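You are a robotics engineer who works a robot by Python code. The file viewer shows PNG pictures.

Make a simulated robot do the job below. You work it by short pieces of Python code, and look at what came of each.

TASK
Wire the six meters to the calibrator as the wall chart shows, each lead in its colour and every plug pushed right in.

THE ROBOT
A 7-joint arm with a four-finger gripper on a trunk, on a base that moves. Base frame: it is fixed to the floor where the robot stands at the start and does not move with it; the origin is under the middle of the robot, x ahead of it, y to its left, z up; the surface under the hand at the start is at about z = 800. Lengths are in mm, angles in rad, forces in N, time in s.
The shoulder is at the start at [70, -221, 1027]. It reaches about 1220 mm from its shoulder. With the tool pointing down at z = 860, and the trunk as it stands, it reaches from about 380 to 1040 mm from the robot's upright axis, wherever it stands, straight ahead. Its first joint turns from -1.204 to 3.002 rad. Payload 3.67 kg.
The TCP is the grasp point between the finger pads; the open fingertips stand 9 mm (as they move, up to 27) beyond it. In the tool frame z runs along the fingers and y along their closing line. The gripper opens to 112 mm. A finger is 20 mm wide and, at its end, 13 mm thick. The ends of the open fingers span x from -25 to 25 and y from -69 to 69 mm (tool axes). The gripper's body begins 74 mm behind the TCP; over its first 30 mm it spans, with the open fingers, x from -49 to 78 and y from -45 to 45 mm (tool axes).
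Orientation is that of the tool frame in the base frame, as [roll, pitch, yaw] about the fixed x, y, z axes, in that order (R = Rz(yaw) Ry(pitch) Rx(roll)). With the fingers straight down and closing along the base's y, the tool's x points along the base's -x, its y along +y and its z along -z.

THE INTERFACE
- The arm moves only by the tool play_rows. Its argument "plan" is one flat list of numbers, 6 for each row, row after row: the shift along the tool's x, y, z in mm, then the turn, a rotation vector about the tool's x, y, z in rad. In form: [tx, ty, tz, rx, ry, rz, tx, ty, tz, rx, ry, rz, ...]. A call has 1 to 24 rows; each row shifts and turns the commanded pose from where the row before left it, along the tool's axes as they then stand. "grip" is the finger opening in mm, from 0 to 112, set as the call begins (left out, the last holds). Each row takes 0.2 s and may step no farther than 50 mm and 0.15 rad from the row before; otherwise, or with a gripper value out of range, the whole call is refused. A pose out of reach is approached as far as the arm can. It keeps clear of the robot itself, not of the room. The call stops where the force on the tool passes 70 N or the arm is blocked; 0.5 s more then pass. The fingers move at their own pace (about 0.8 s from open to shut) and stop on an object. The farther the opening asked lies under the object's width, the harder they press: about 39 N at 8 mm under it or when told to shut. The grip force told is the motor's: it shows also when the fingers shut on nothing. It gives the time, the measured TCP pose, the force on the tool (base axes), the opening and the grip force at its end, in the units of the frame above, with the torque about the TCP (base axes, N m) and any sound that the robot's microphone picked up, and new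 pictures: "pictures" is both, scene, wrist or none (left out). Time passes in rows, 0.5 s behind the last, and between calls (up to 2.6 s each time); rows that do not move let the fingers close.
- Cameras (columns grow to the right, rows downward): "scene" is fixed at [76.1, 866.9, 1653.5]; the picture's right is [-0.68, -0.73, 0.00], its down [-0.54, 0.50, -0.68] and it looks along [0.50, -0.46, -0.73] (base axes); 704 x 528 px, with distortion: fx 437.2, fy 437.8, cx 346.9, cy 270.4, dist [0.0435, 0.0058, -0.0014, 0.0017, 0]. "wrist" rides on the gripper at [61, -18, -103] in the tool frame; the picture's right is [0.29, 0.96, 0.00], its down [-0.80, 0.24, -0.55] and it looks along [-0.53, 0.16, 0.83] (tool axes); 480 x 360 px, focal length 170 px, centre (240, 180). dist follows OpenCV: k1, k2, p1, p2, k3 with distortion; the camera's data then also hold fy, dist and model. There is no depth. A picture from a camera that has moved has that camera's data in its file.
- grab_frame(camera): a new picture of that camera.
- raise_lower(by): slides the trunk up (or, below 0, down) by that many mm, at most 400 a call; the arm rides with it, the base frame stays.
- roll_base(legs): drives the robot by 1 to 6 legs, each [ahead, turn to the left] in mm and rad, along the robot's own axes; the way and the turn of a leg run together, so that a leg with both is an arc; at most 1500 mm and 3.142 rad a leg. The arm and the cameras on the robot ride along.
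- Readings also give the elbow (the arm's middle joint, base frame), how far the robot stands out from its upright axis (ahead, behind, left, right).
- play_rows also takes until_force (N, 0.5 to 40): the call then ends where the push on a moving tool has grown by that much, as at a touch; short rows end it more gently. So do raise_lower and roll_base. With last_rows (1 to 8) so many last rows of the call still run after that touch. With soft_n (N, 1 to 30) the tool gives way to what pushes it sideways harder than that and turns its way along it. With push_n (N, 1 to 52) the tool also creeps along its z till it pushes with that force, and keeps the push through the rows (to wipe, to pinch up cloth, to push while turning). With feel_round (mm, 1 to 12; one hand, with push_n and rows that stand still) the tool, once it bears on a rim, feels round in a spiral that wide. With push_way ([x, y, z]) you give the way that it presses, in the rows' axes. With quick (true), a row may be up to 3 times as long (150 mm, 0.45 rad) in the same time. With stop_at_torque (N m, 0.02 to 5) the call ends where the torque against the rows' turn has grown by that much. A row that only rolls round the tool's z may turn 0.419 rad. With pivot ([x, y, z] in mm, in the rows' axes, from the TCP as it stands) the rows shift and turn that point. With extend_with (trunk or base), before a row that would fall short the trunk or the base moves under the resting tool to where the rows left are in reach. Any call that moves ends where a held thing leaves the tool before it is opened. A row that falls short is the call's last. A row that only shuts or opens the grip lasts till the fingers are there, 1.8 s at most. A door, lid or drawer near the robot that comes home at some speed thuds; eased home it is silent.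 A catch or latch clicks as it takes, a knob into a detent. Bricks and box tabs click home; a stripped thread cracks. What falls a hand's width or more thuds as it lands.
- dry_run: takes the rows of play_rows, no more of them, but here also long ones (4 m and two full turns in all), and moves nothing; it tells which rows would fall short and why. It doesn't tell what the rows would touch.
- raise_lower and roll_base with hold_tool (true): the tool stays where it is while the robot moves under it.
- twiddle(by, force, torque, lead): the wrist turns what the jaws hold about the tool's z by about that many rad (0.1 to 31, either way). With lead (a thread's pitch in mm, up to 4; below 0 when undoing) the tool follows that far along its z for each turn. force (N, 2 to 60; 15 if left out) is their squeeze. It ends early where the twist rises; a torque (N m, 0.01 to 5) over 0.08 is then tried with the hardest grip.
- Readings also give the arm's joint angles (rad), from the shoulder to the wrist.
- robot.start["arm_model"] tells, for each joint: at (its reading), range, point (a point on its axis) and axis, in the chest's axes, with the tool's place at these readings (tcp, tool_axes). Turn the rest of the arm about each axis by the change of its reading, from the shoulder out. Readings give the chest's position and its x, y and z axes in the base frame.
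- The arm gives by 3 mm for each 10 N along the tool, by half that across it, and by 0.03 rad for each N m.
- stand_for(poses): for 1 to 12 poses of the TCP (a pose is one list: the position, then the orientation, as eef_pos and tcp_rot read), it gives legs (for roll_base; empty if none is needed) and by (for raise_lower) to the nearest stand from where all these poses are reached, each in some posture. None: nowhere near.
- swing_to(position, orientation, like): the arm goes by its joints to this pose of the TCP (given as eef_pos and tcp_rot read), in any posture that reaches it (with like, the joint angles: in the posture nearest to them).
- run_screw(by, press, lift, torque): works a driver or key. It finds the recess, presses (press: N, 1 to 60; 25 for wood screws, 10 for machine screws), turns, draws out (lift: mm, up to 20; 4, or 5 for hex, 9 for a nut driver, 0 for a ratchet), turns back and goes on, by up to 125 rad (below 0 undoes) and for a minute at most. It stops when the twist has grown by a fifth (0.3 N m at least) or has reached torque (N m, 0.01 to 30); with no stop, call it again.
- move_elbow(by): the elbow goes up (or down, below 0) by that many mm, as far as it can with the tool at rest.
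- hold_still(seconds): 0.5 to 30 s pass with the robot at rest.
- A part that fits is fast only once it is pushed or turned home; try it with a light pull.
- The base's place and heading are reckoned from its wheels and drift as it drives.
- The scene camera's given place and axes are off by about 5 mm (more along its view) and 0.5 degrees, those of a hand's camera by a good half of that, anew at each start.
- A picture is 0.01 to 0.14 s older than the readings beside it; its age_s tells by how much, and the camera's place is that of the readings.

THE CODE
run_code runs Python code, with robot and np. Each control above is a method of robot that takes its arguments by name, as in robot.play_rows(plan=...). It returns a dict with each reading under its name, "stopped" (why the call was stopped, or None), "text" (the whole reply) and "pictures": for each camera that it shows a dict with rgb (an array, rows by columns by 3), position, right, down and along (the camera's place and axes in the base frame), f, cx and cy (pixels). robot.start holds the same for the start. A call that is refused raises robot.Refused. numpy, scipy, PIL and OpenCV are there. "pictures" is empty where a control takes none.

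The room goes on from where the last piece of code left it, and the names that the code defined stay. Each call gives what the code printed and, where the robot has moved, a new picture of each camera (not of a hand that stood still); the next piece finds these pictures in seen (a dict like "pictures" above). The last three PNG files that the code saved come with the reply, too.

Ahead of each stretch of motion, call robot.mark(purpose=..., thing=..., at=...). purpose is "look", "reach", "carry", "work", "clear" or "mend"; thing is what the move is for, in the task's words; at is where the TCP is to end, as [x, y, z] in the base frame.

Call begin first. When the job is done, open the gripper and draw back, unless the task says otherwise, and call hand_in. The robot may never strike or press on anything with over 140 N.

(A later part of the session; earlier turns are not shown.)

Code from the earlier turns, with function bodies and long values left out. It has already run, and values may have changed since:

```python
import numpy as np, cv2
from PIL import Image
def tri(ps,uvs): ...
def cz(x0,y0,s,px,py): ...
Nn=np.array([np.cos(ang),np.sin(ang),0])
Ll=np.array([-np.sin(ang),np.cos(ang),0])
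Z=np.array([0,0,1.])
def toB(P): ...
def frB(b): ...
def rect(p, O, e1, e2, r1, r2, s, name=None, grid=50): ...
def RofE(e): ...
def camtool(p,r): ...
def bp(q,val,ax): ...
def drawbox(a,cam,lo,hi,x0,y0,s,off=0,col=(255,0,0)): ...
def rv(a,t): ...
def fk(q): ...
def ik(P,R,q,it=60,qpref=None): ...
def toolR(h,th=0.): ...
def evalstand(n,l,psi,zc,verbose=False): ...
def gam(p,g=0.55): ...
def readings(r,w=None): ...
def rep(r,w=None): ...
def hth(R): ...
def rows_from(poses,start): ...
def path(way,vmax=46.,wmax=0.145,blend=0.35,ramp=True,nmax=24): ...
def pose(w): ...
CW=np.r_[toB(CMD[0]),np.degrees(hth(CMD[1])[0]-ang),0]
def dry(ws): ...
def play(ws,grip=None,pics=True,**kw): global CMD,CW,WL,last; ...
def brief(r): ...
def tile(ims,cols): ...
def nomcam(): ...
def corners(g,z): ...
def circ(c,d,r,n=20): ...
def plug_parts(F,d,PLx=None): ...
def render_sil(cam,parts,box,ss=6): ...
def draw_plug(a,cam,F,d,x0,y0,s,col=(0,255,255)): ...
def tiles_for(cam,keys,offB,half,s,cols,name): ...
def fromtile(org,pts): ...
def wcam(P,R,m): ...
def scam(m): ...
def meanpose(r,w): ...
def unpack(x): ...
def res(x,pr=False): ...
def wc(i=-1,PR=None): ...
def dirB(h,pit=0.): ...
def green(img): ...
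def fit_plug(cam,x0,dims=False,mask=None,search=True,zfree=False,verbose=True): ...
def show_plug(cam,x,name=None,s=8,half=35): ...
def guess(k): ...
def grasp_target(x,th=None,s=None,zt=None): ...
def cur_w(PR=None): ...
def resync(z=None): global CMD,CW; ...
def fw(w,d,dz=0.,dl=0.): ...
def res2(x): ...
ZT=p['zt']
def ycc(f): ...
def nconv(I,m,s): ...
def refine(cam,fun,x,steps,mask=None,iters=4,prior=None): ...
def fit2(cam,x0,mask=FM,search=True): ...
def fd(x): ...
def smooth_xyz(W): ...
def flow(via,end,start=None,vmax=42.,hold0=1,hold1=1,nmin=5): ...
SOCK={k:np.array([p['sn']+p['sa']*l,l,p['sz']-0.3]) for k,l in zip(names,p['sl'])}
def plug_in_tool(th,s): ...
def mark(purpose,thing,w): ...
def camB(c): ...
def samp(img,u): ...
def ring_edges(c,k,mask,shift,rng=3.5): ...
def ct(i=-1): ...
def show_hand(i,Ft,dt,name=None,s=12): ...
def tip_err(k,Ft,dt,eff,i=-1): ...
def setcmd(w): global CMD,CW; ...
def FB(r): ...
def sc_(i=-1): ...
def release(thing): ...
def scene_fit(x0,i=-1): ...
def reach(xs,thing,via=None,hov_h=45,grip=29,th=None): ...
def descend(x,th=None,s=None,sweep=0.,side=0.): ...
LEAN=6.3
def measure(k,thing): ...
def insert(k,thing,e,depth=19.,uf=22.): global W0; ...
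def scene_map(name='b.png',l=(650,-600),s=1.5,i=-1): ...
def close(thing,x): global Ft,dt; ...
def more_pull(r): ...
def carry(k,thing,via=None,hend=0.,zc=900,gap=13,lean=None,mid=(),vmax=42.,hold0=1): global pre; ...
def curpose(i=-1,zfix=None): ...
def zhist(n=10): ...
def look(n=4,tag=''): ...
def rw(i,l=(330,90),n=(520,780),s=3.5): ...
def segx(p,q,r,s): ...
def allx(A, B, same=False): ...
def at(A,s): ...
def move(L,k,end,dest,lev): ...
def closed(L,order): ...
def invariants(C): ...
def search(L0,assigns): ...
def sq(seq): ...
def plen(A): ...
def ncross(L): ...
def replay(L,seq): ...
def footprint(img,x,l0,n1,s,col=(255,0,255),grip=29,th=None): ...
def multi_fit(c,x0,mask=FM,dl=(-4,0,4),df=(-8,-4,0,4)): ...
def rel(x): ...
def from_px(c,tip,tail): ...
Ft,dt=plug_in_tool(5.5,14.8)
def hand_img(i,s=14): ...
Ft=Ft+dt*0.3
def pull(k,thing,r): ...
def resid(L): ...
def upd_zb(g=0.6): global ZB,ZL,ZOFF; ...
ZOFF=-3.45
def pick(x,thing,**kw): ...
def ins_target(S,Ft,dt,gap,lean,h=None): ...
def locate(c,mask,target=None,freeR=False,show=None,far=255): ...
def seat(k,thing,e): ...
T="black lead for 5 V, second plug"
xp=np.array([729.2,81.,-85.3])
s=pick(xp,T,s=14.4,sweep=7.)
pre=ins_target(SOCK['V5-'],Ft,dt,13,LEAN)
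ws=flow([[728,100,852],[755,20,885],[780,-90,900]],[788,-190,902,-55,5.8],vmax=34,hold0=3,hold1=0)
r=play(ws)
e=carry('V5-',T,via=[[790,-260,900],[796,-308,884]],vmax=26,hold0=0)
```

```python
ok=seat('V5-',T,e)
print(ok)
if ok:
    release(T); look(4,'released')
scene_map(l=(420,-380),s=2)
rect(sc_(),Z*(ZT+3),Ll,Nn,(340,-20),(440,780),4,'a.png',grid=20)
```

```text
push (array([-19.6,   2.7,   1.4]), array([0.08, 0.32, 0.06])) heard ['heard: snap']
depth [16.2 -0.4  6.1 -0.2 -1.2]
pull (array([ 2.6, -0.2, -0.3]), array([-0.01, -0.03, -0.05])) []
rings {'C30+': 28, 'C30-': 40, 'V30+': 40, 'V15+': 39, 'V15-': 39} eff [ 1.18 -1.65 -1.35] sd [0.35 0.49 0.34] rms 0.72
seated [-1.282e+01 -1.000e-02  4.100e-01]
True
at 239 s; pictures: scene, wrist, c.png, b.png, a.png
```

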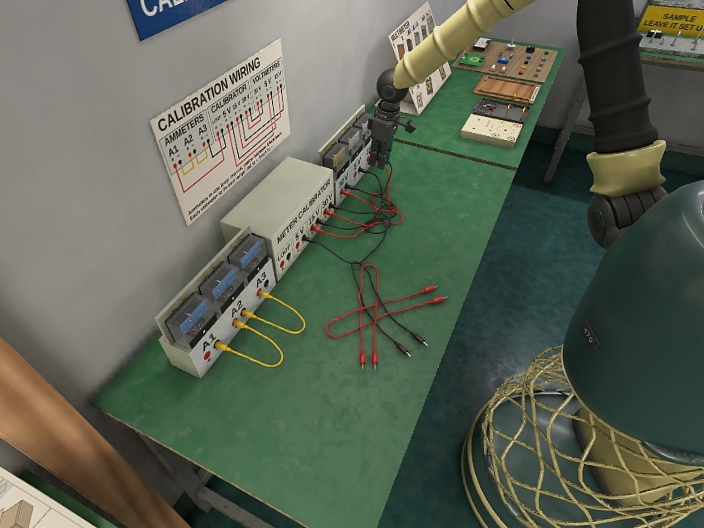

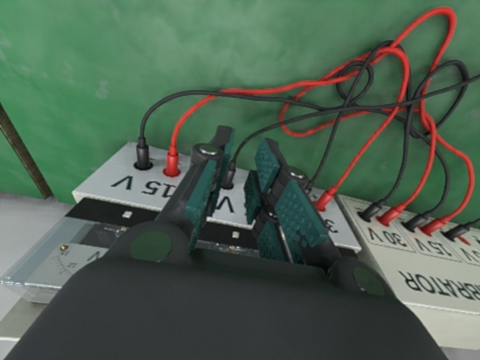

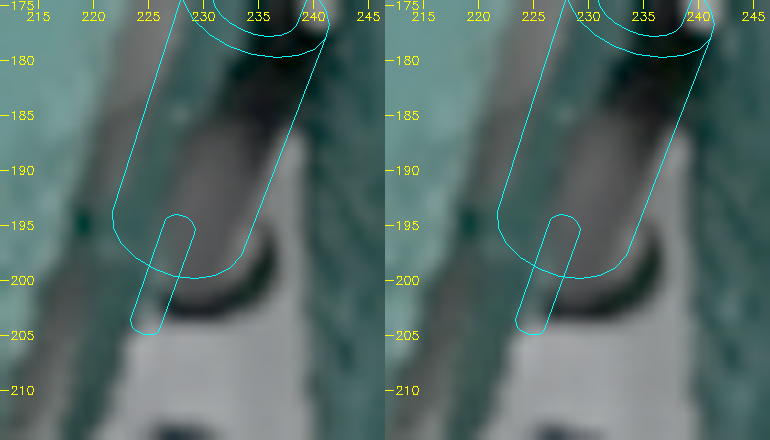

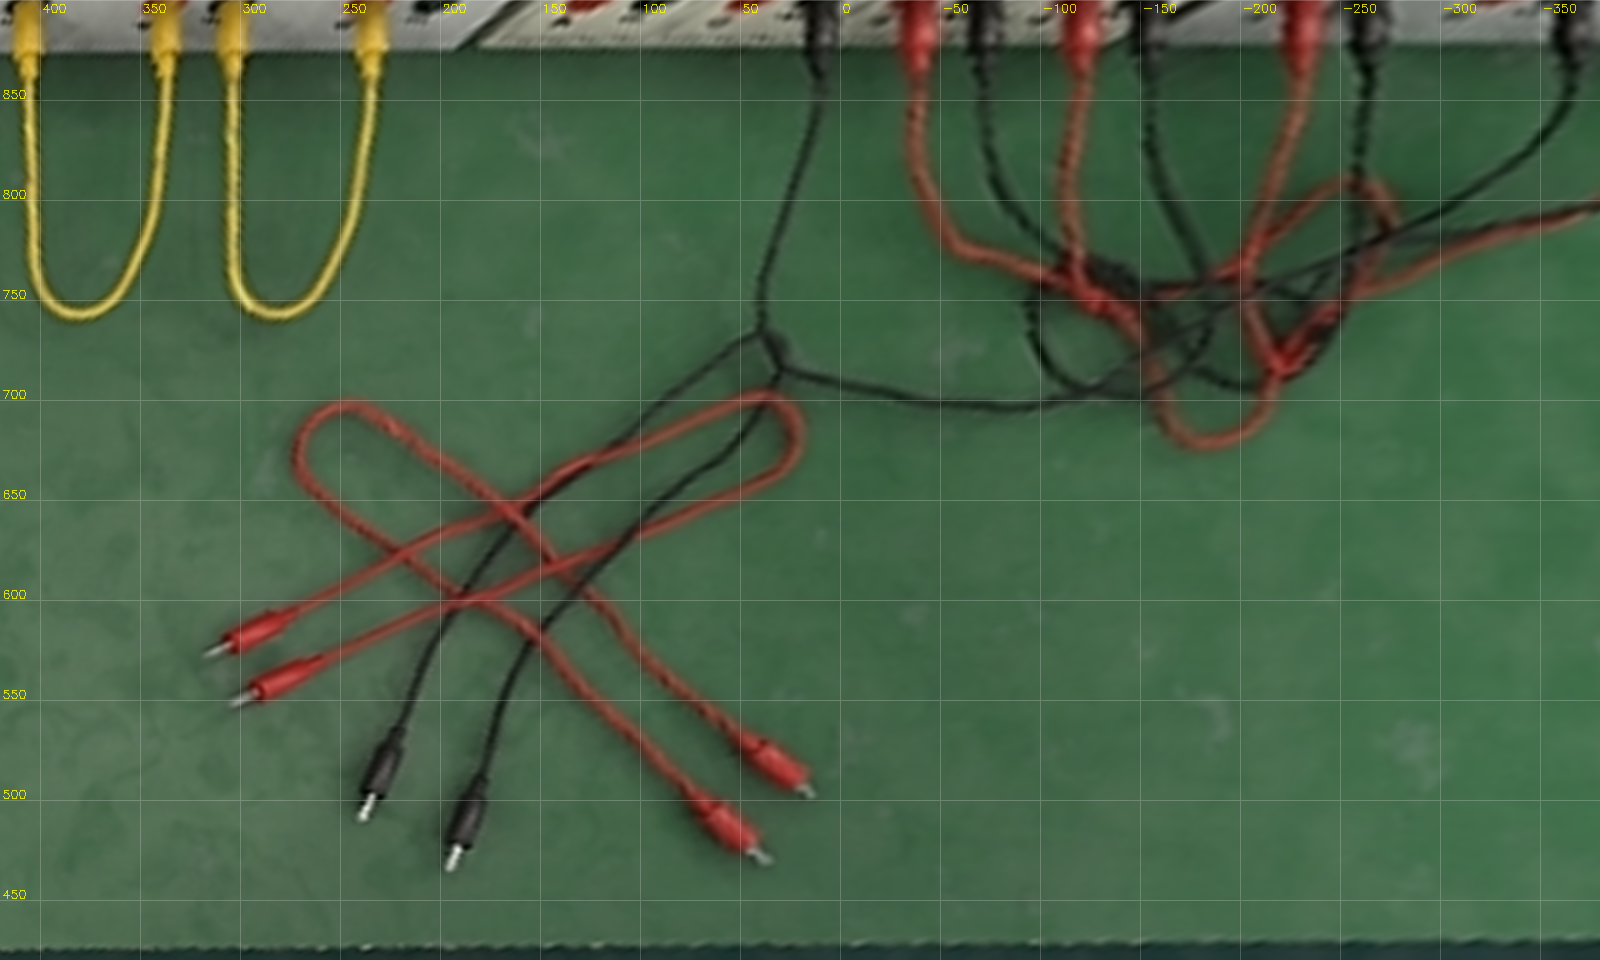

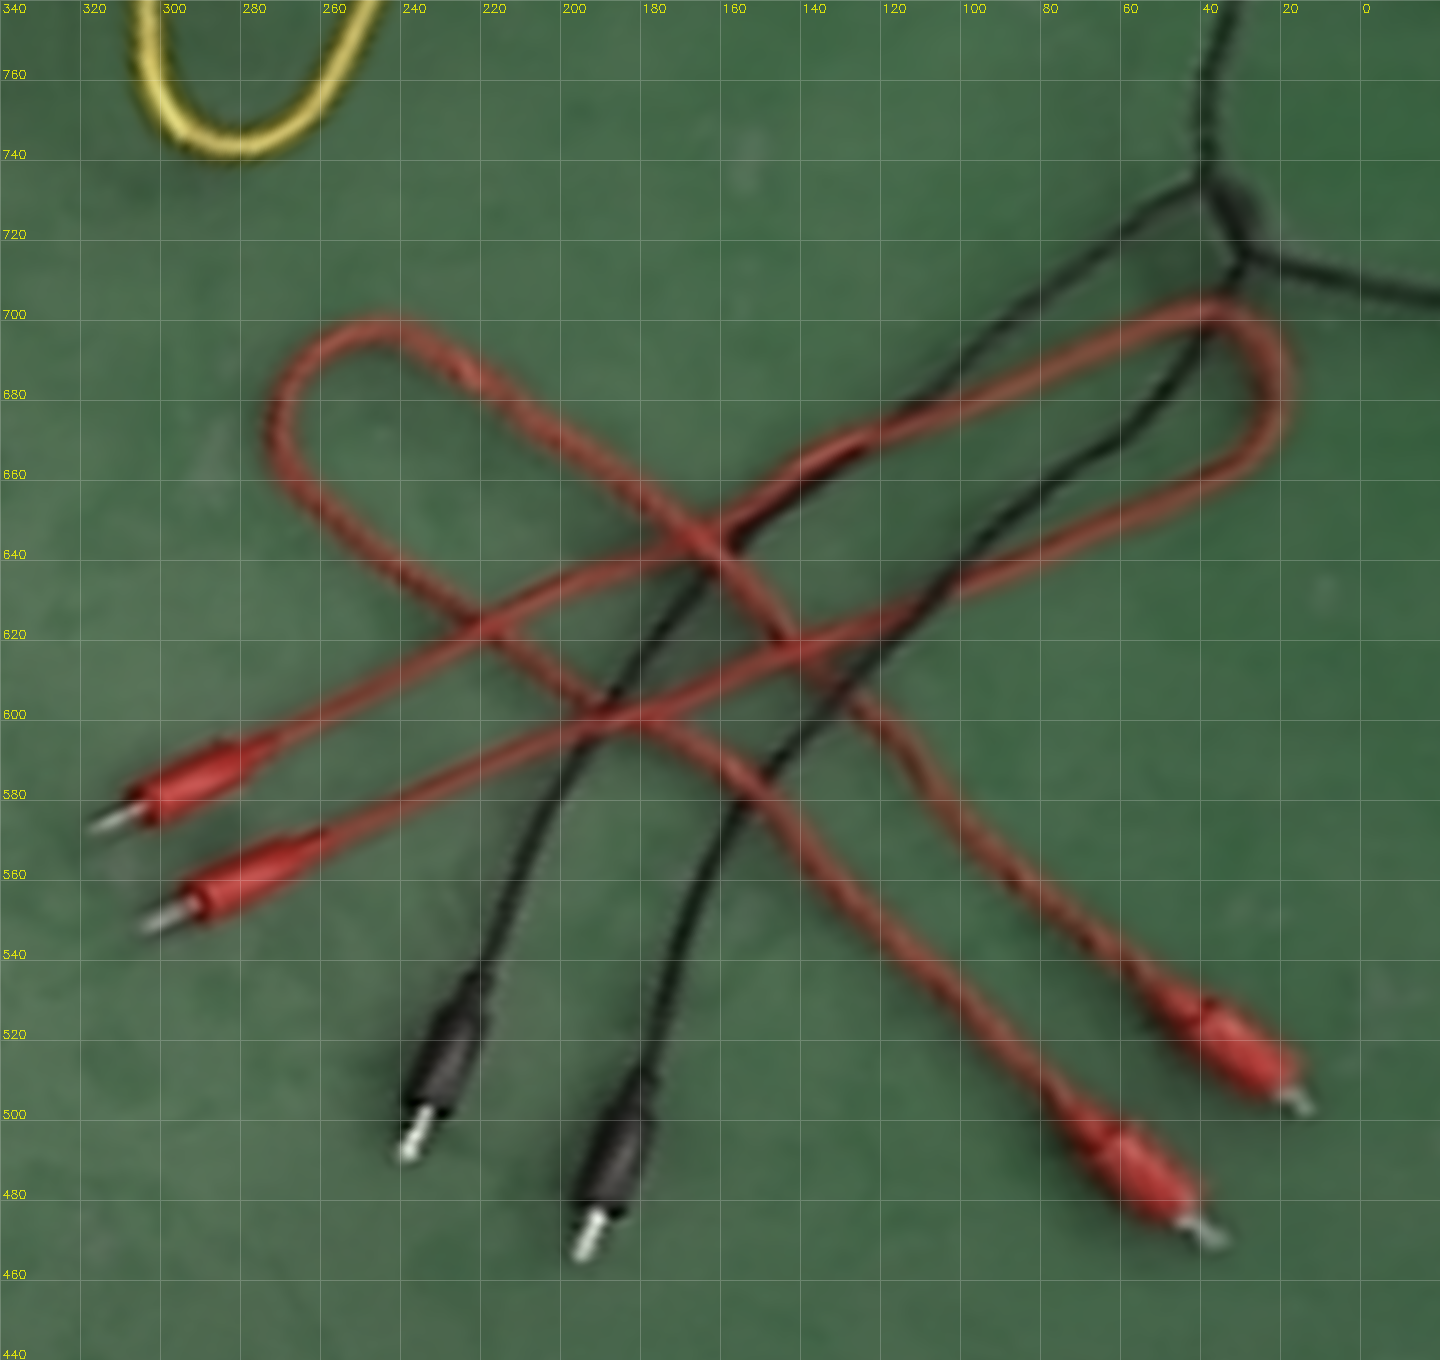

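```python
X={}
for k,x0 in dict(R2b=[477,45,-135],R2a=[509,21,-132],K2a=[503,233,160],K2b=[477,190,163],R1a=[578,306,112],R1b=[554,291,113]).items():
    X[k]=scene_fit(x0)
print(last['joint angles'])
def dryw(ws):
    n=len(ws); st=int(np.ceil(n/24)); 
    idx=list(range(n-1,-1,-st))[::-1]
    return dry(np.array(ws)[idx])
for h in (225,215,205,-135):
    x=np.array([477,45,h]); hov=grasp_target(x)+[0,0,45,0,0]
    w1=flow([[760,-280,935],[560,20,920]],hov)
    g=grasp_target(x)
    pk=grasp_target([460,298,140 if h>0 else -220])
    w2=flow([[505,90,870],[480,190,885],[490,260,865]],pk,start=g)
    print(h,len(w1),dryw(w1)); print('   ',dryw(np.vstack([w1,[g],w2])))
```

```text
plug [ 510.53   24.1  -131.37] 0.118
plug [ 510.5    24.03 -131.33] 0.118
plug [502.82 235.69 158.24] 0.103
plug [478.6  192.26 162.4 ] 0.105
plug [577.95 306.23 117.27] 0.104
plug [553.4  293.97 115.2 ] 0.119
[2.902, 0.536, -0.574, 1.888, -0.438, -0.675, 0.115]
225 30 every row is in reach
    every row is in reach
215 29 every row is in reach
    every row is in reach
205 27 every row is in reach
    every row is in reach
-135 19 every row is in reach
    would fall short: row 13, 14, 15, 16, 17 (row 13: the arm would meet the robot's body; short by 19.0 mm and 0.122 rad; another posture of the arm reaches the last pose; with extend_with the robot looks for a place from which the rows are in reach)
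at 239 s; pictures: scene, wrist
```

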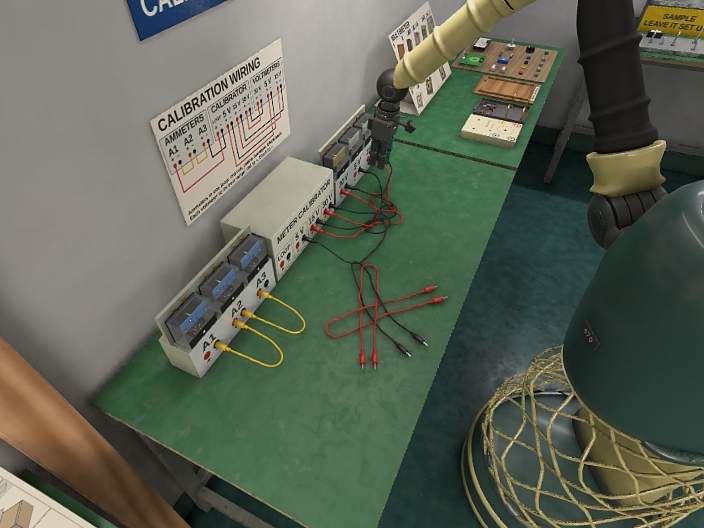

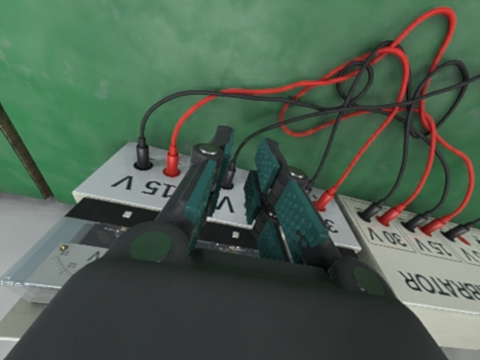

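```python
T="red loop lead, end lying over the black lead"
X['R2b']=fit2(sc_(),[477,45,-135],search=False)
xs_=np.array([X['R2b'][0]-1,X['R2b'][1]+1,218.])
hov=grasp_target(xs_)+[0,0,45,0,0]
ws=flow([[760,-280,935],[560,20,920]],hov,hold1=0); print(len(ws),dryw(ws))
mark("reach",T,hov-[0,0,45,0,0]); r=play(ws,grip=32); brief(r); look(4,T+' hover')
c=wc(); xp=fit2(c,[X['R2b'][0],X['R2b'][1],X['R2b'][2]%360],search=False); show_plug(c,xp,'a.png',s=7,half=60)
im=rect(c,Z*(ZT+3),Ll,Nn,(280,-20),(420,720),4,None,grid=20); footprint(im,[xp[0],xp[1],CW[3]],280,720,4,grip=32); Image.fromarray(im).save('b.png'); print(cur_w())
```

```text
plug [ 478.43   47.61 -135.77] 0.109
28 every row is in reach
{'clock': 246.0, 'wrist_force': [-0.5, 0.1, 0.0], 'moment': [0.02, 0.01, -0.01], 'finger_gap': 32.1, 'gripper_force': 0.2, 'joint angles': [2.773, 0.337, 0.276, 2.377, -0.663, -0.7, -2.553], 'stopped': None} B [512.8  73.5 877.6]
["joints allow a turn about the tool's z of: [2.618, -0.873]"]
plug [477.87  49.74 226.78] 0.062
[513.04092838  73.63901914 877.56235592 218.08186537   5.79929931]
at 246 s; pictures: scene, wrist, a.png, b.png
```

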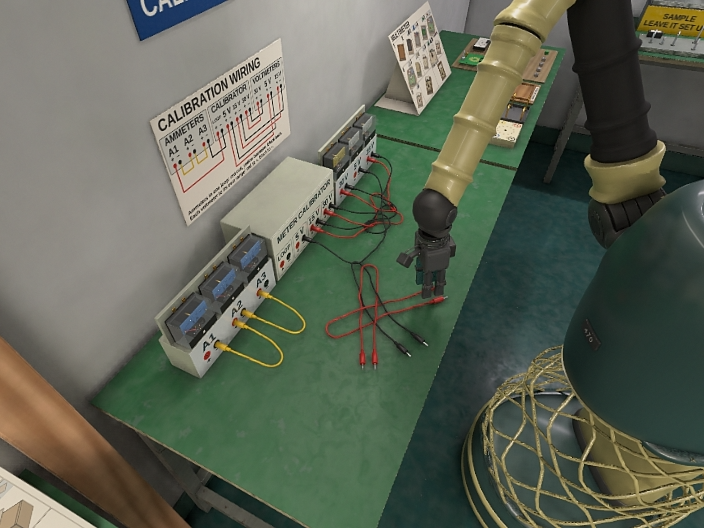

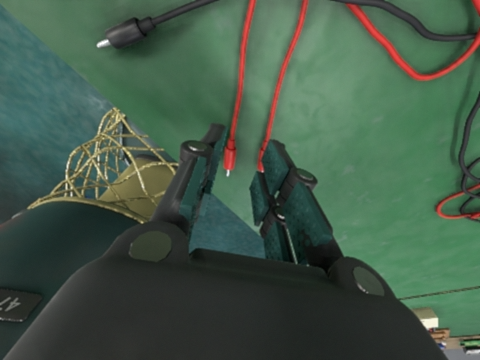

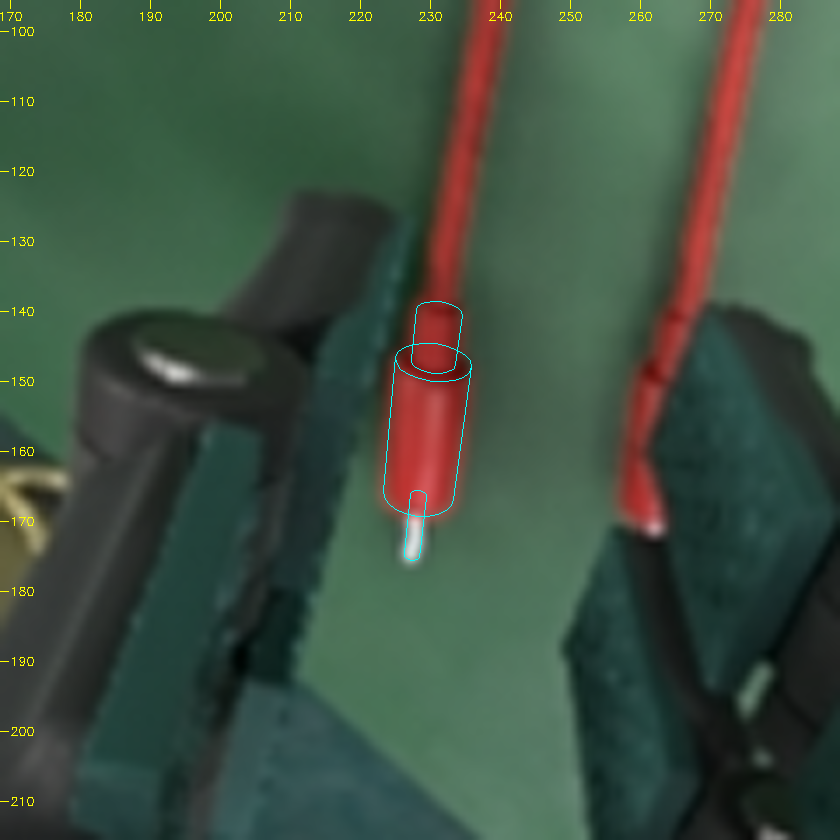

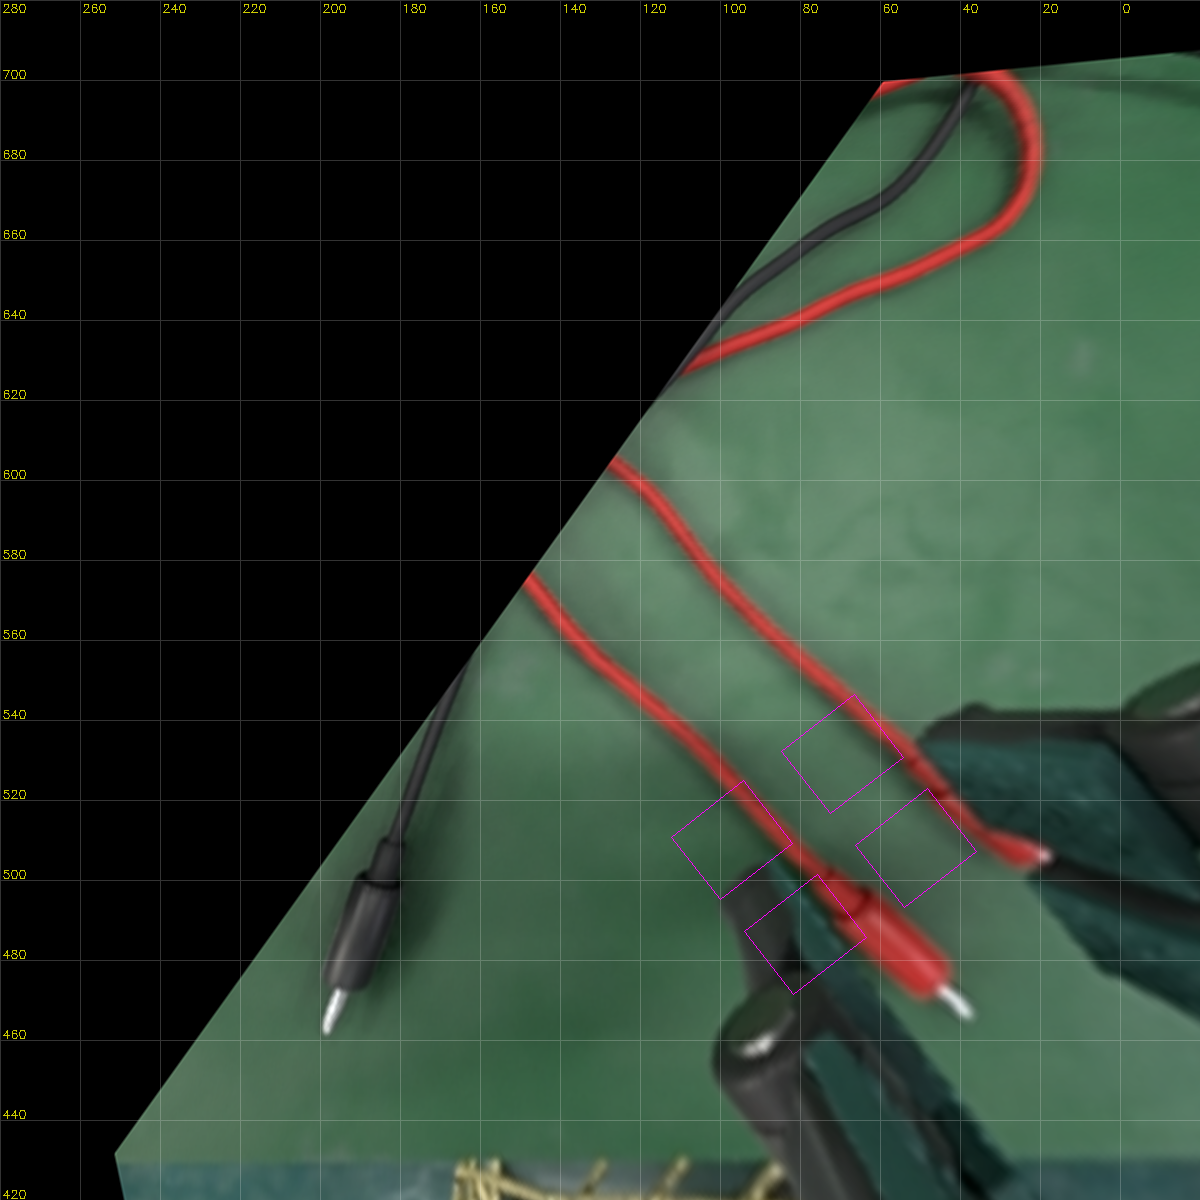

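```python
s=pick(xp,T,s=15.0); print(s,last['joint angles'])
pk=grasp_target([456,318,126]); off=CW-cur_w(); pk[:2]+=off[:2]; pk[2]=CW[2]+1.5
ws=flow([[503,88,862],[462,160,892],[452,238,880],[472,280,852]],pk,vmax=30,hold0=1,hold1=2); print(len(ws),dryw(ws)); print(ws.round(0))
```

```text
down F (array([0.8, 0. , 0.1]), array([ 0.04, -0.01, -0.02])) z 829.9 cmd [504.6  81.6 824.9 226.7   5.5]
lower (array([-0. , -0.4,  4.1]), array([0.14, 0.03, 0.05]))
plug [477.5   49.1  227.24] 0.052
s 15.69 lat 0.14 dh 0.6
closed 12.4 34.8 (array([-0.4, -0.1,  1.7]), array([ 0.05, -0.03,  0.03]))
15.692903546372253 [2.662, 0.328, 0.302, 2.393, -0.817, -0.62, -2.546]
16 every row is in reach
[[504.  83. 830. 227.   6.]
 [503.  86. 842. 222.   6.]
 [498.  96. 858. 213.   6.]
 [491. 110. 870. 205.   6.]
 [482. 125. 878. 197.   6.]
 [473. 142. 883. 189.   6.]
 [466. 160. 887. 180.   6.]
 [461. 179. 888. 172.   6.]
 [457. 199. 886. 164.   6.]
 [455. 218. 882. 156.   6.]
 [456. 237. 877. 147.   6.]
 [460. 254. 869. 139.   6.]
 [467. 269. 858. 131.   6.]
 [474. 280. 843. 126.   6.]
 [477. 284. 831. 126.   6.]
 [478. 285. 825. 126.   6.]]
at 249 s; pictures: scene, wrist, c.png
```

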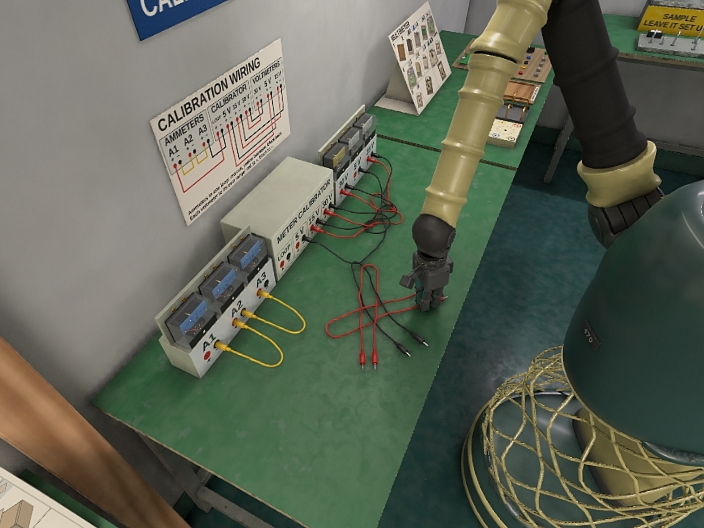

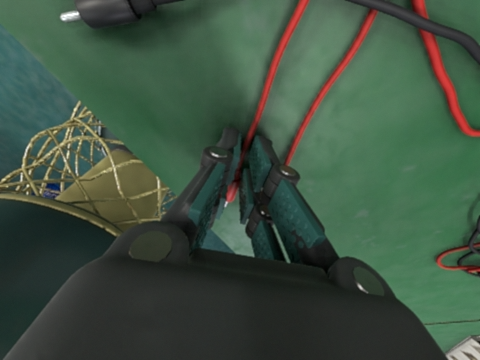

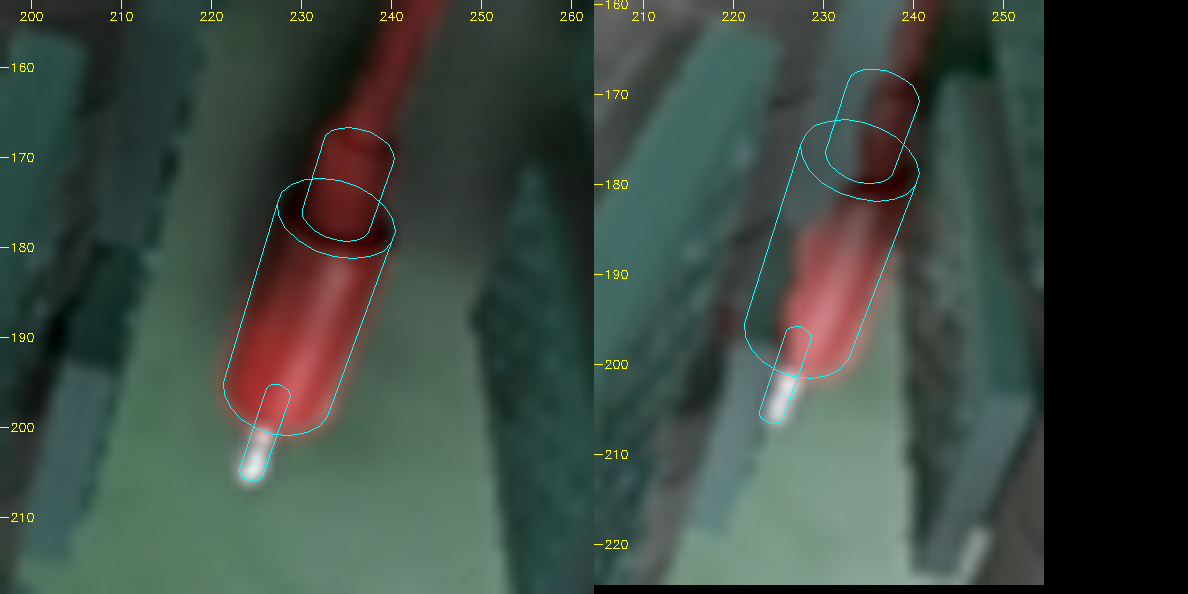

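```python
mark("carry",T+", laid aside to free the black lead",pk)
ws2=flow([[503,88,862],[462,160,892],[452,238,880],[468,276,858]],pk+[0,0,16,0,0],vmax=30,hold0=1,hold1=1)
r=play(ws2); brief(r); look(3,'R2b over park')
im=rect(sc_(),Z*(ZT+3),Ll,Nn,(380,-20),(420,780),3.5,'b.png',grid=20)
im=rect(wc(),Z*(ZT+3),Ll,Nn,(380,100),(420,680),4,'a.png',grid=20)
```

```text
{'clock': 252.6, 'wrist_force': [-0.3, 0.0, -0.2], 'moment': [0.01, 0.01, 0.01], 'finger_gap': 12.4, 'gripper_force': 34.9, 'joint angles': [2.679, -0.147, 0.382, 2.161, 0.108, -0.478, -1.368], 'stopped': None} B [481.5 283.2 845.7]
["joints allow a turn about the tool's z of: [0.524, -2.793]"]
at 253 s; pictures: scene, wrist, b.png, a.png
```

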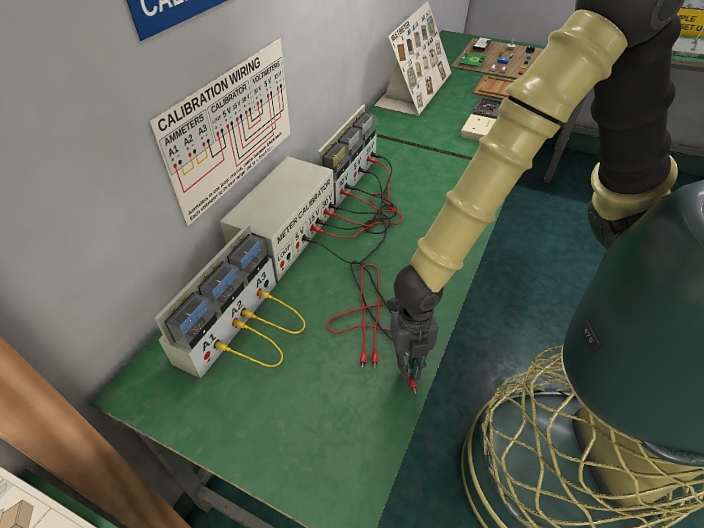

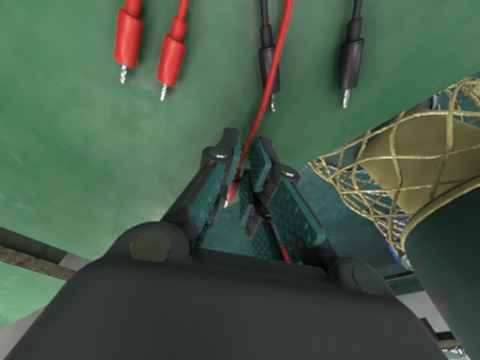

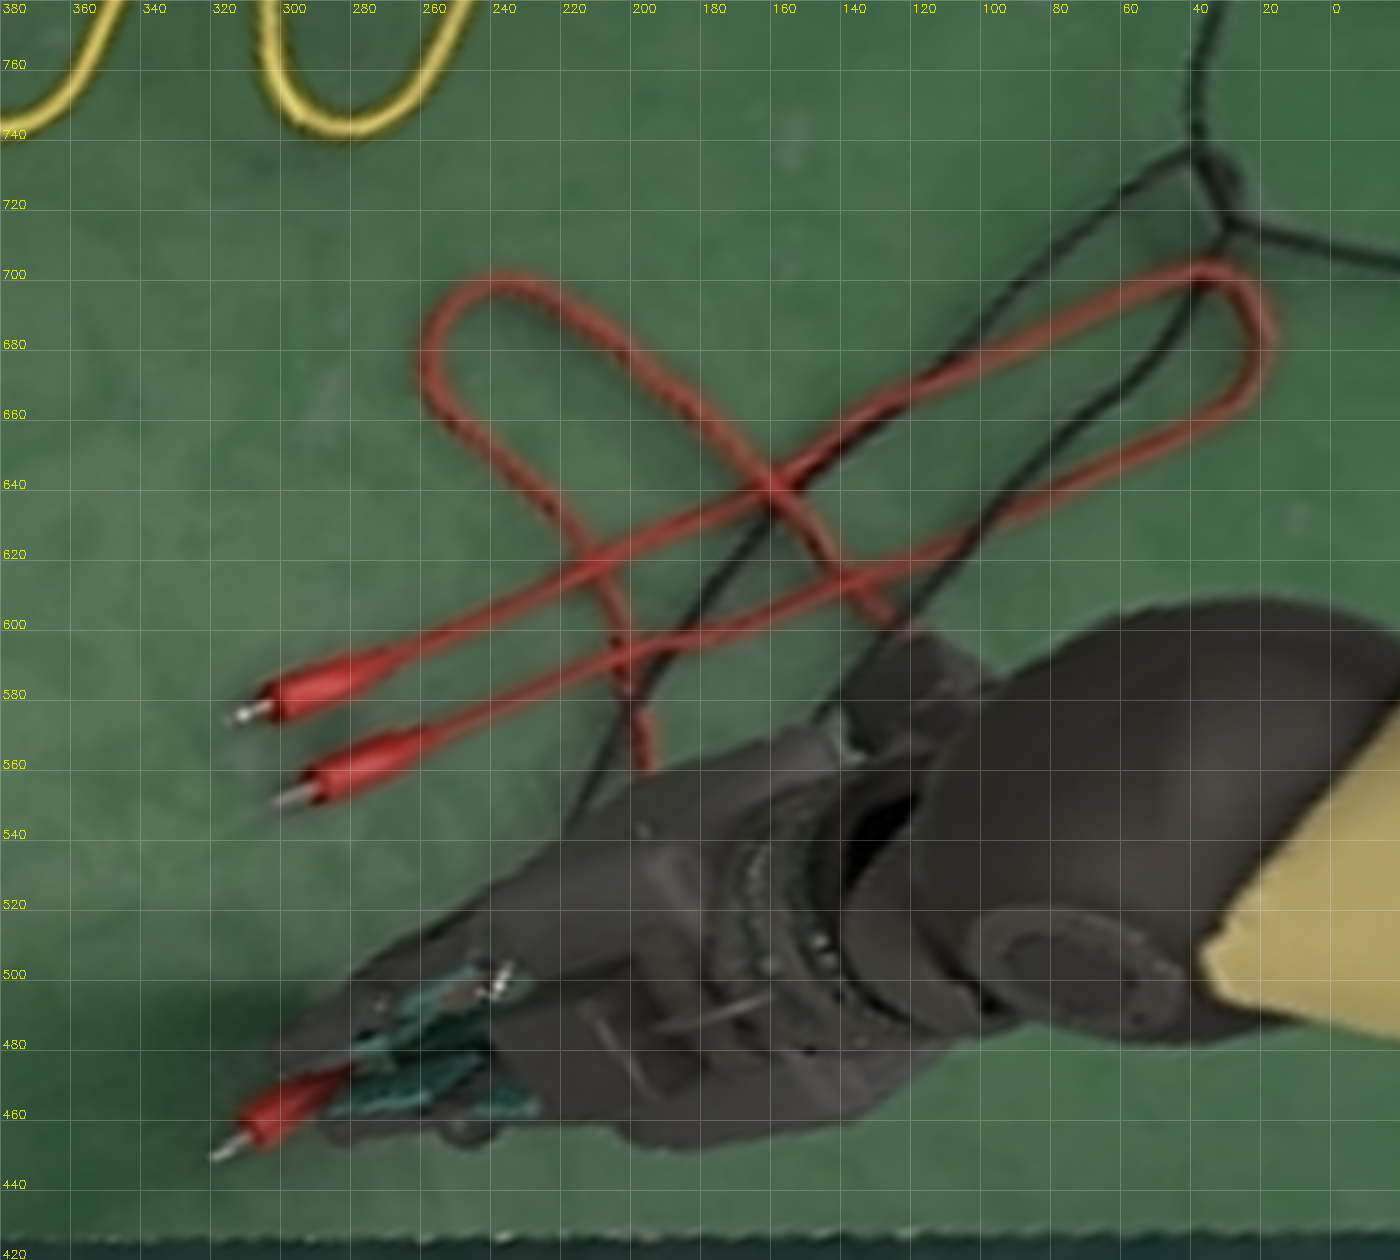

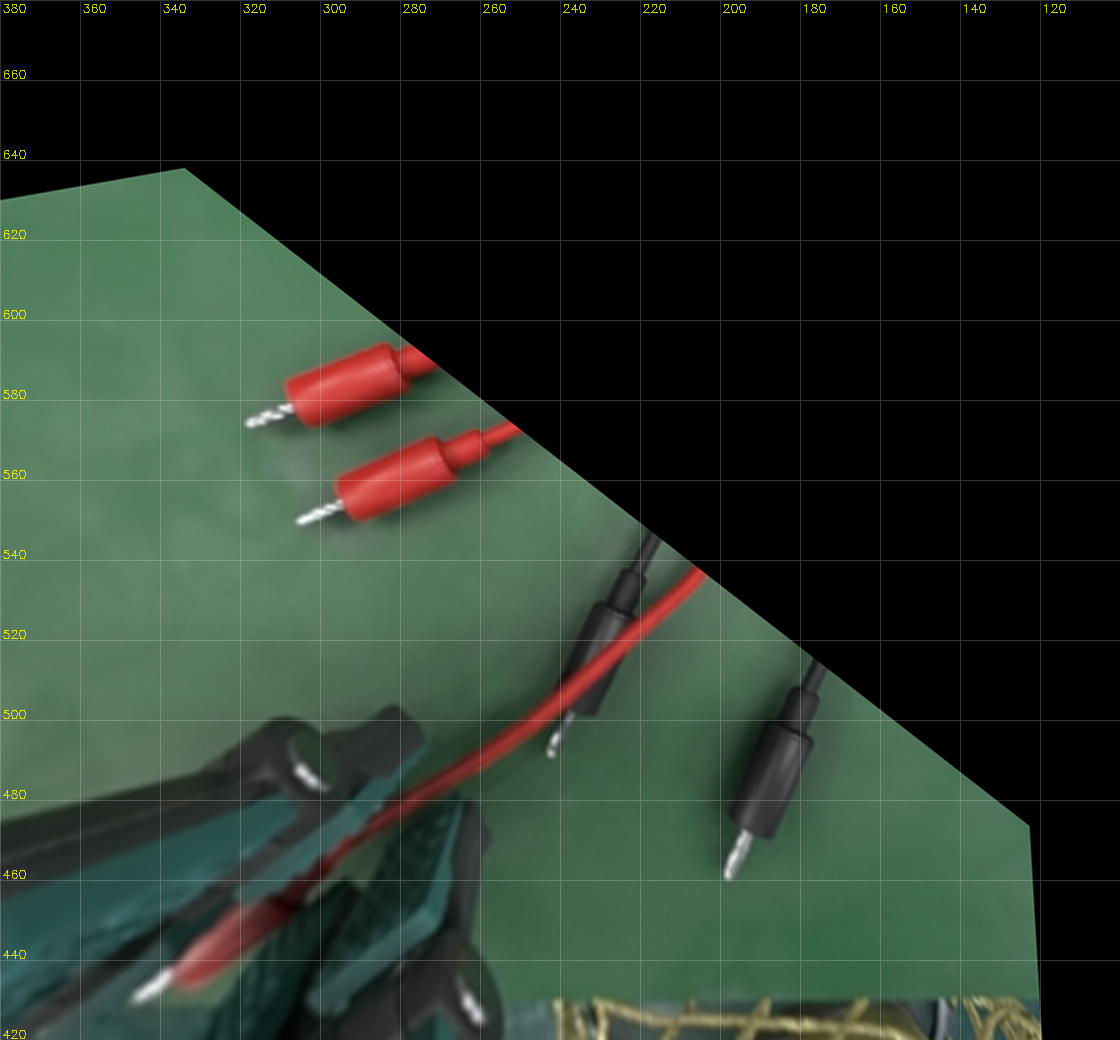

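```python
off=CW-cur_w()
end=np.array([494+off[0],304+off[1],828.9+ZOFF+1.0,122,5.5]); a=CW.copy()
ws=[a+(end-a)*u+[0,0,dz,0,0] for u,dz in((.25,3),(.6,5),(.88,3.5),(1,1.2),(1,0))]
mark("carry",T+", laid aside to free the black lead",end)
r=play(ws); print(FB(r),toB(r['eef_pos']))
look(3,'R2b parked')
im=rect(wc(),Z*(ZT+3),Ll,Nn,(380,100),(420,680),4,'a.png',grid=20)
```

```text
(array([-0.4, -0.9,  0.5]), array([ 0.01, -0.  ,  0.01])) [495.10093556 304.23442212 829.3       ]
at 254 s; pictures: scene, wrist, a.png
```

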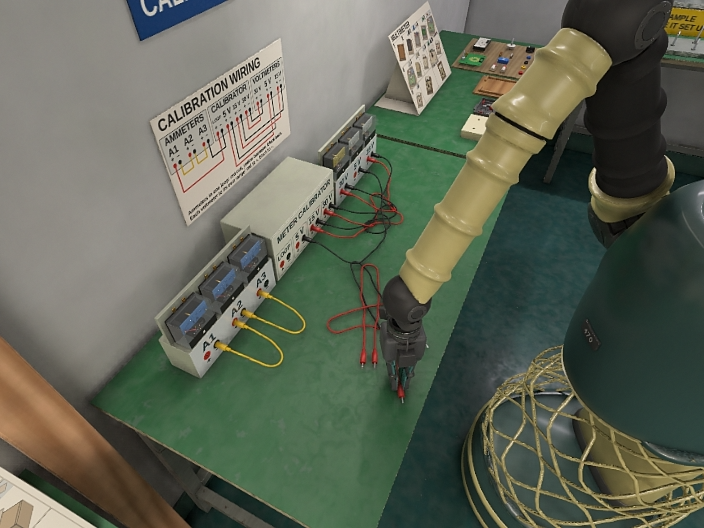

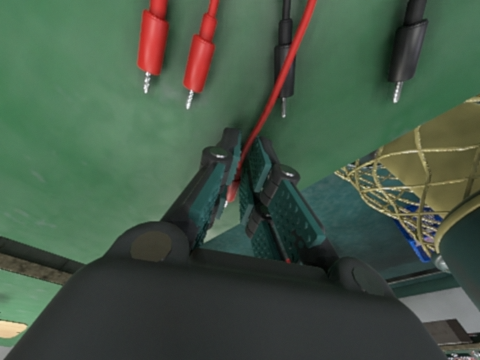

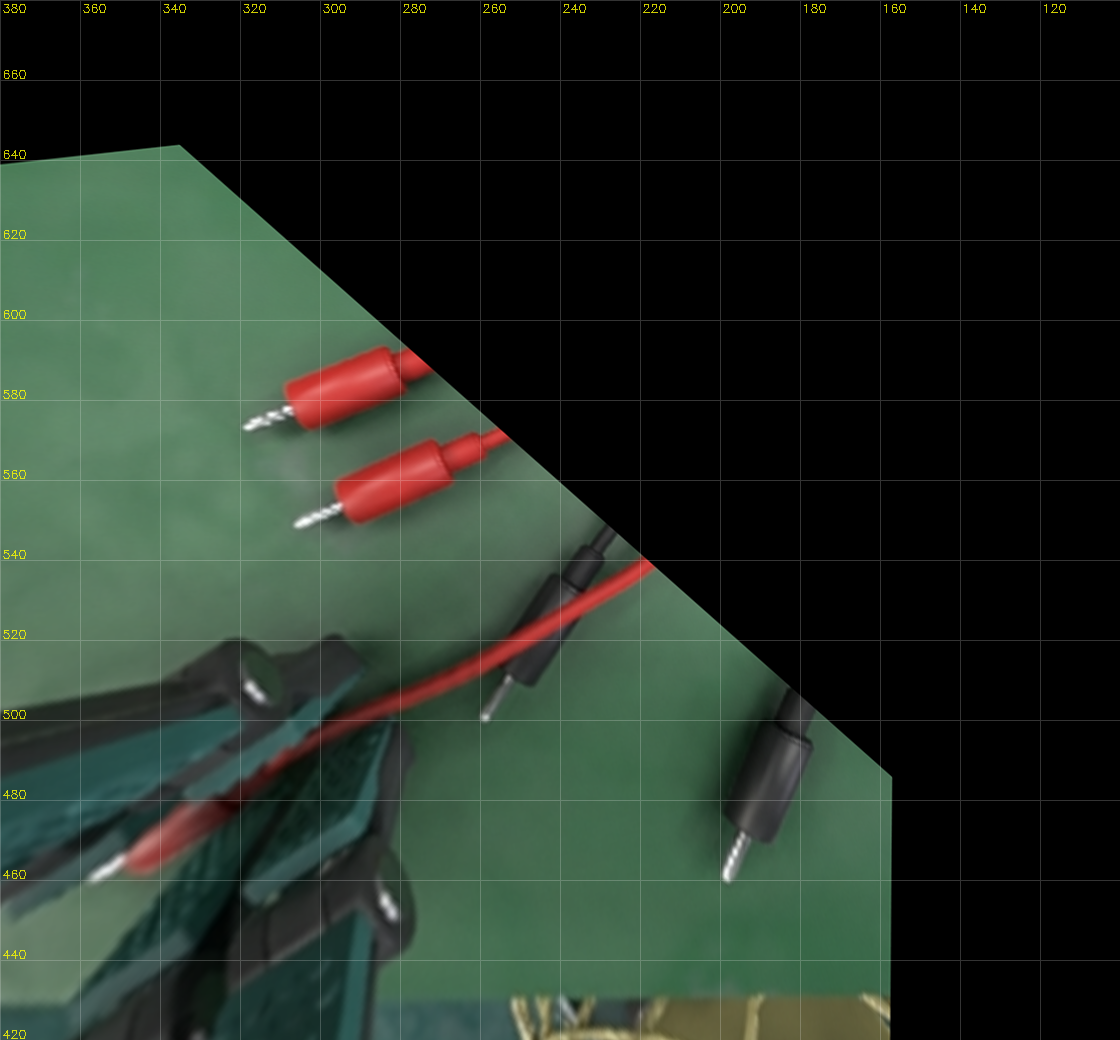

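```python
xs_=fit2(wc(),[477,192,161],search=False)
a=CW.copy(); mark("clear",T,a+[0,0,35,0,0])
r=play([a,a+[0,0,6,0,0],a+[1,-2,20,0,0]],grip=26)
T="black loop lead, first plug"
xp=reach(xs_,T,via=[[500,285,880],[515,205,892]],grip=26)
im=rect(wc(),Z*(ZT+3),Ll,Nn,(360,80),(420,680),4,None,grid=20); footprint(im,xp,360,680,4,grip=26); Image.fromarray(im).save('b.png')
```

```text
plug [475.85 194.47 157.27] 0.074
{'clock': 257.1, 'wrist_force': [0.2, -0.9, -0.2], 'moment': [0.02, -0.01, -0.01], 'finger_gap': 26.0, 'gripper_force': 0.0, 'joint angles': [2.733, 0.103, 0.302, 2.25, -0.227, -0.578, -1.789], 'stopped': None} B [519.5 177.5 878.7]
["joints allow a turn about the tool's z of: [1.745, -2.094]"]
plug [475.7  195.23 156.25] 0.076
corr [ -4.6   0.4 -50.7  -1.    0.1]
at 257 s; pictures: scene, wrist, a.png, b.png
```

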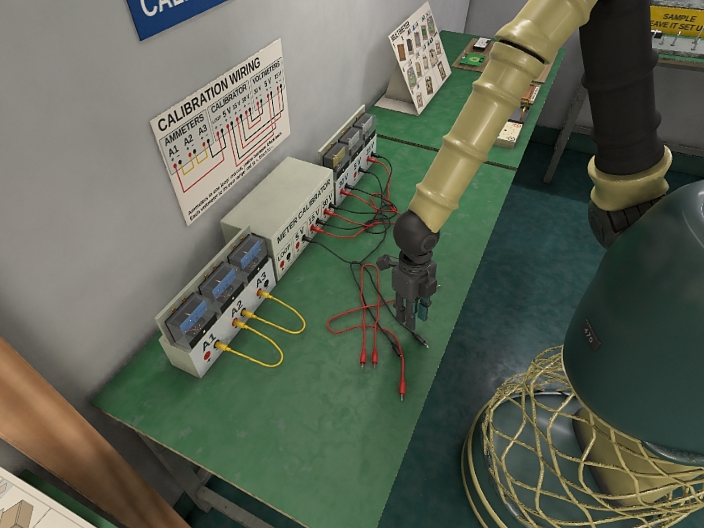

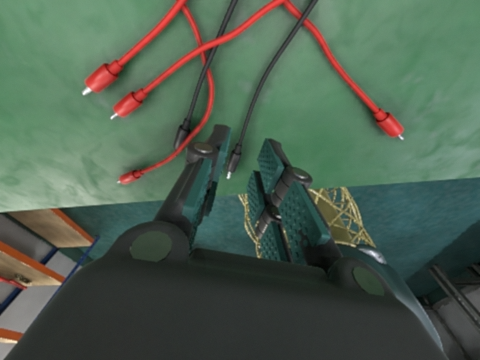

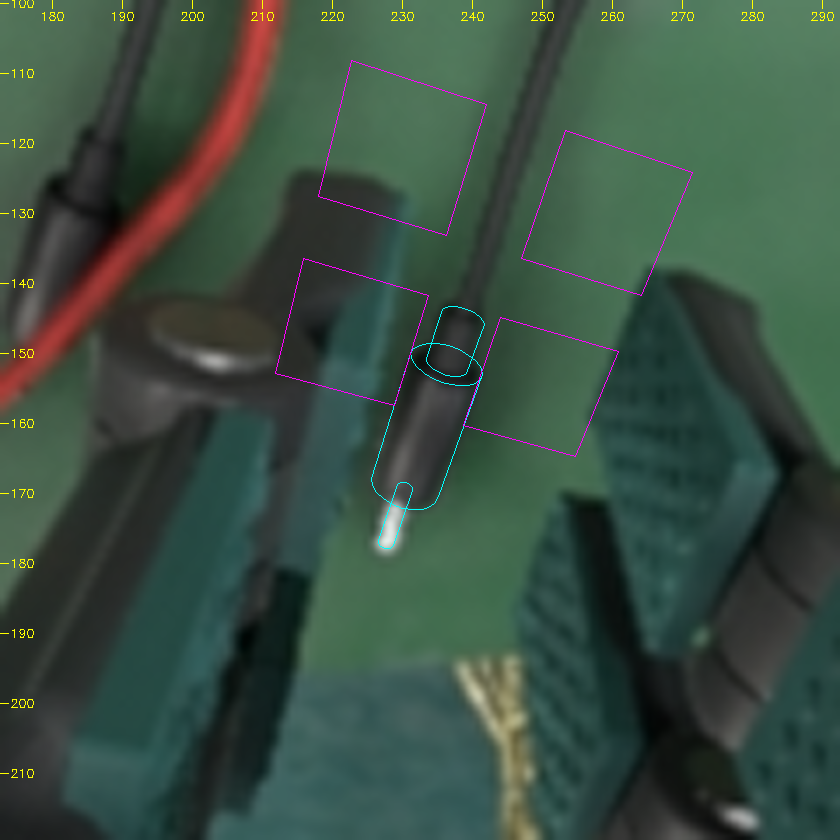

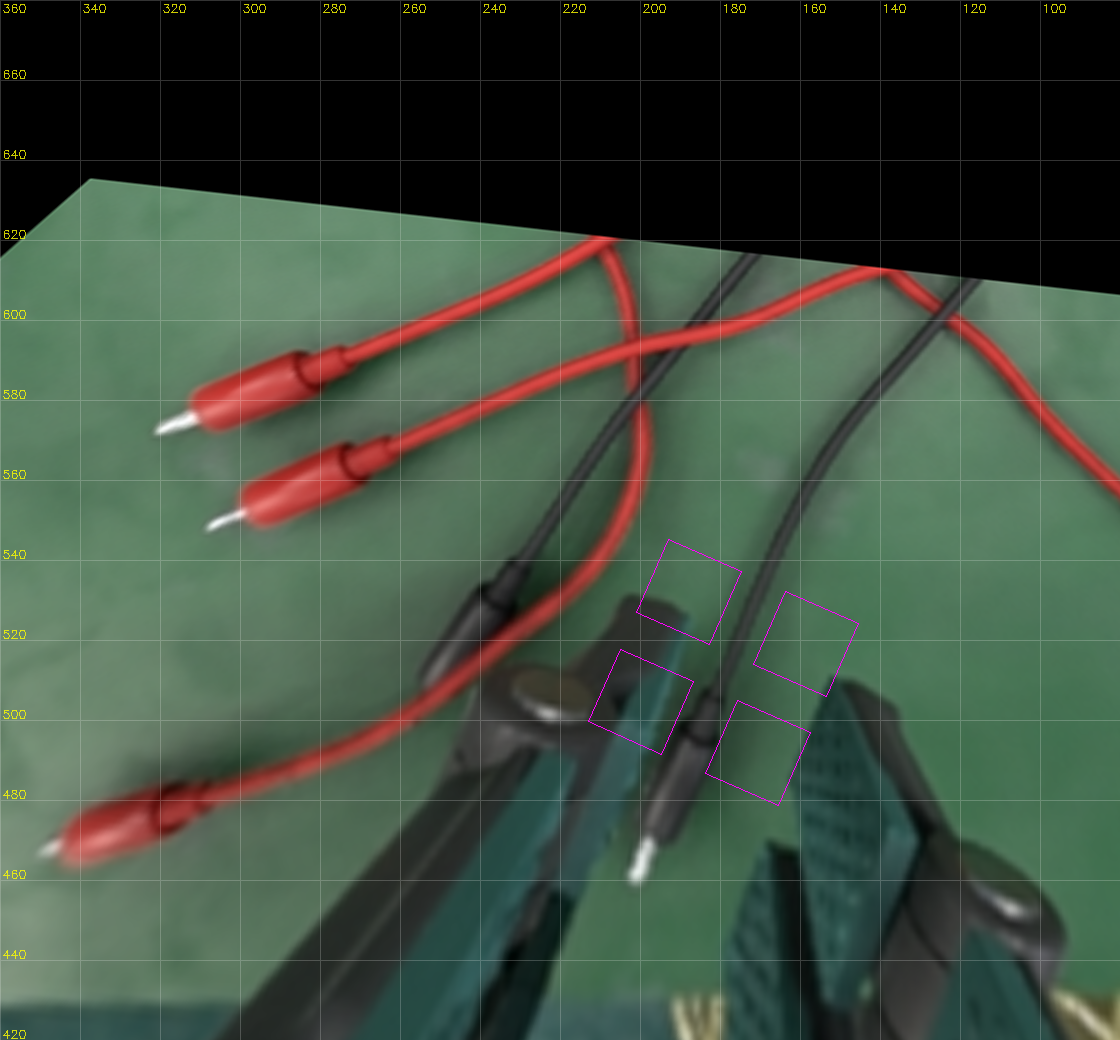

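```python
s=pick(xp,T,s=15.0); print(s)
if s:
    e=carry('L-',T,via=[[520,175,872],[560,162,958],[660,150,995],[765,130,945],[786,122,895]],hold0=1)
    scene_map(l=(420,-380),s=2)
```

```text
down F (array([ 0.7, -0.8,  2.9]), array([ 0.02, -0.12, -0.01])) z 828.5 cmd [510.5 178.4 823.2 156.3   5.5]
plug [476.01 194.59 156.3 ] 0.054
s 13.57 lat 0.18 dh -0.0
closed 12.3 33.6 (array([-0.7, -1.1,  3.2]), array([-0.01,  0.07,  0.  ]))
13.56906169527942
{'clock': 264.9, 'wrist_force': [0.4, 0.0, -0.6], 'moment': [0.03, -0.02, -0.02], 'finger_gap': 12.3, 'gripper_force': 33.4, 'joint angles': [2.459, -0.197, -0.305, 1.799, 0.492, -0.674, 0.017], 'stopped': None} B [812.4 120.7 862.7]
["joints allow a turn about the tool's z of: [0.349, -4.189]"]
rings {'A2-': 24, 'A3+': 17, 'L-': 25, 'C5-': 40, 'C15+': 39, 'C15-': 40, 'C30+': 9} eff [ 0.96 -0.29 -1.49] sd [0.24 0.42 0.25] rms 0.59
tip err [10.4   0.85  1.33] dir [1.    0.011 0.008]
at 265 s; pictures: scene, wrist, c.png, a.png, b.png
```

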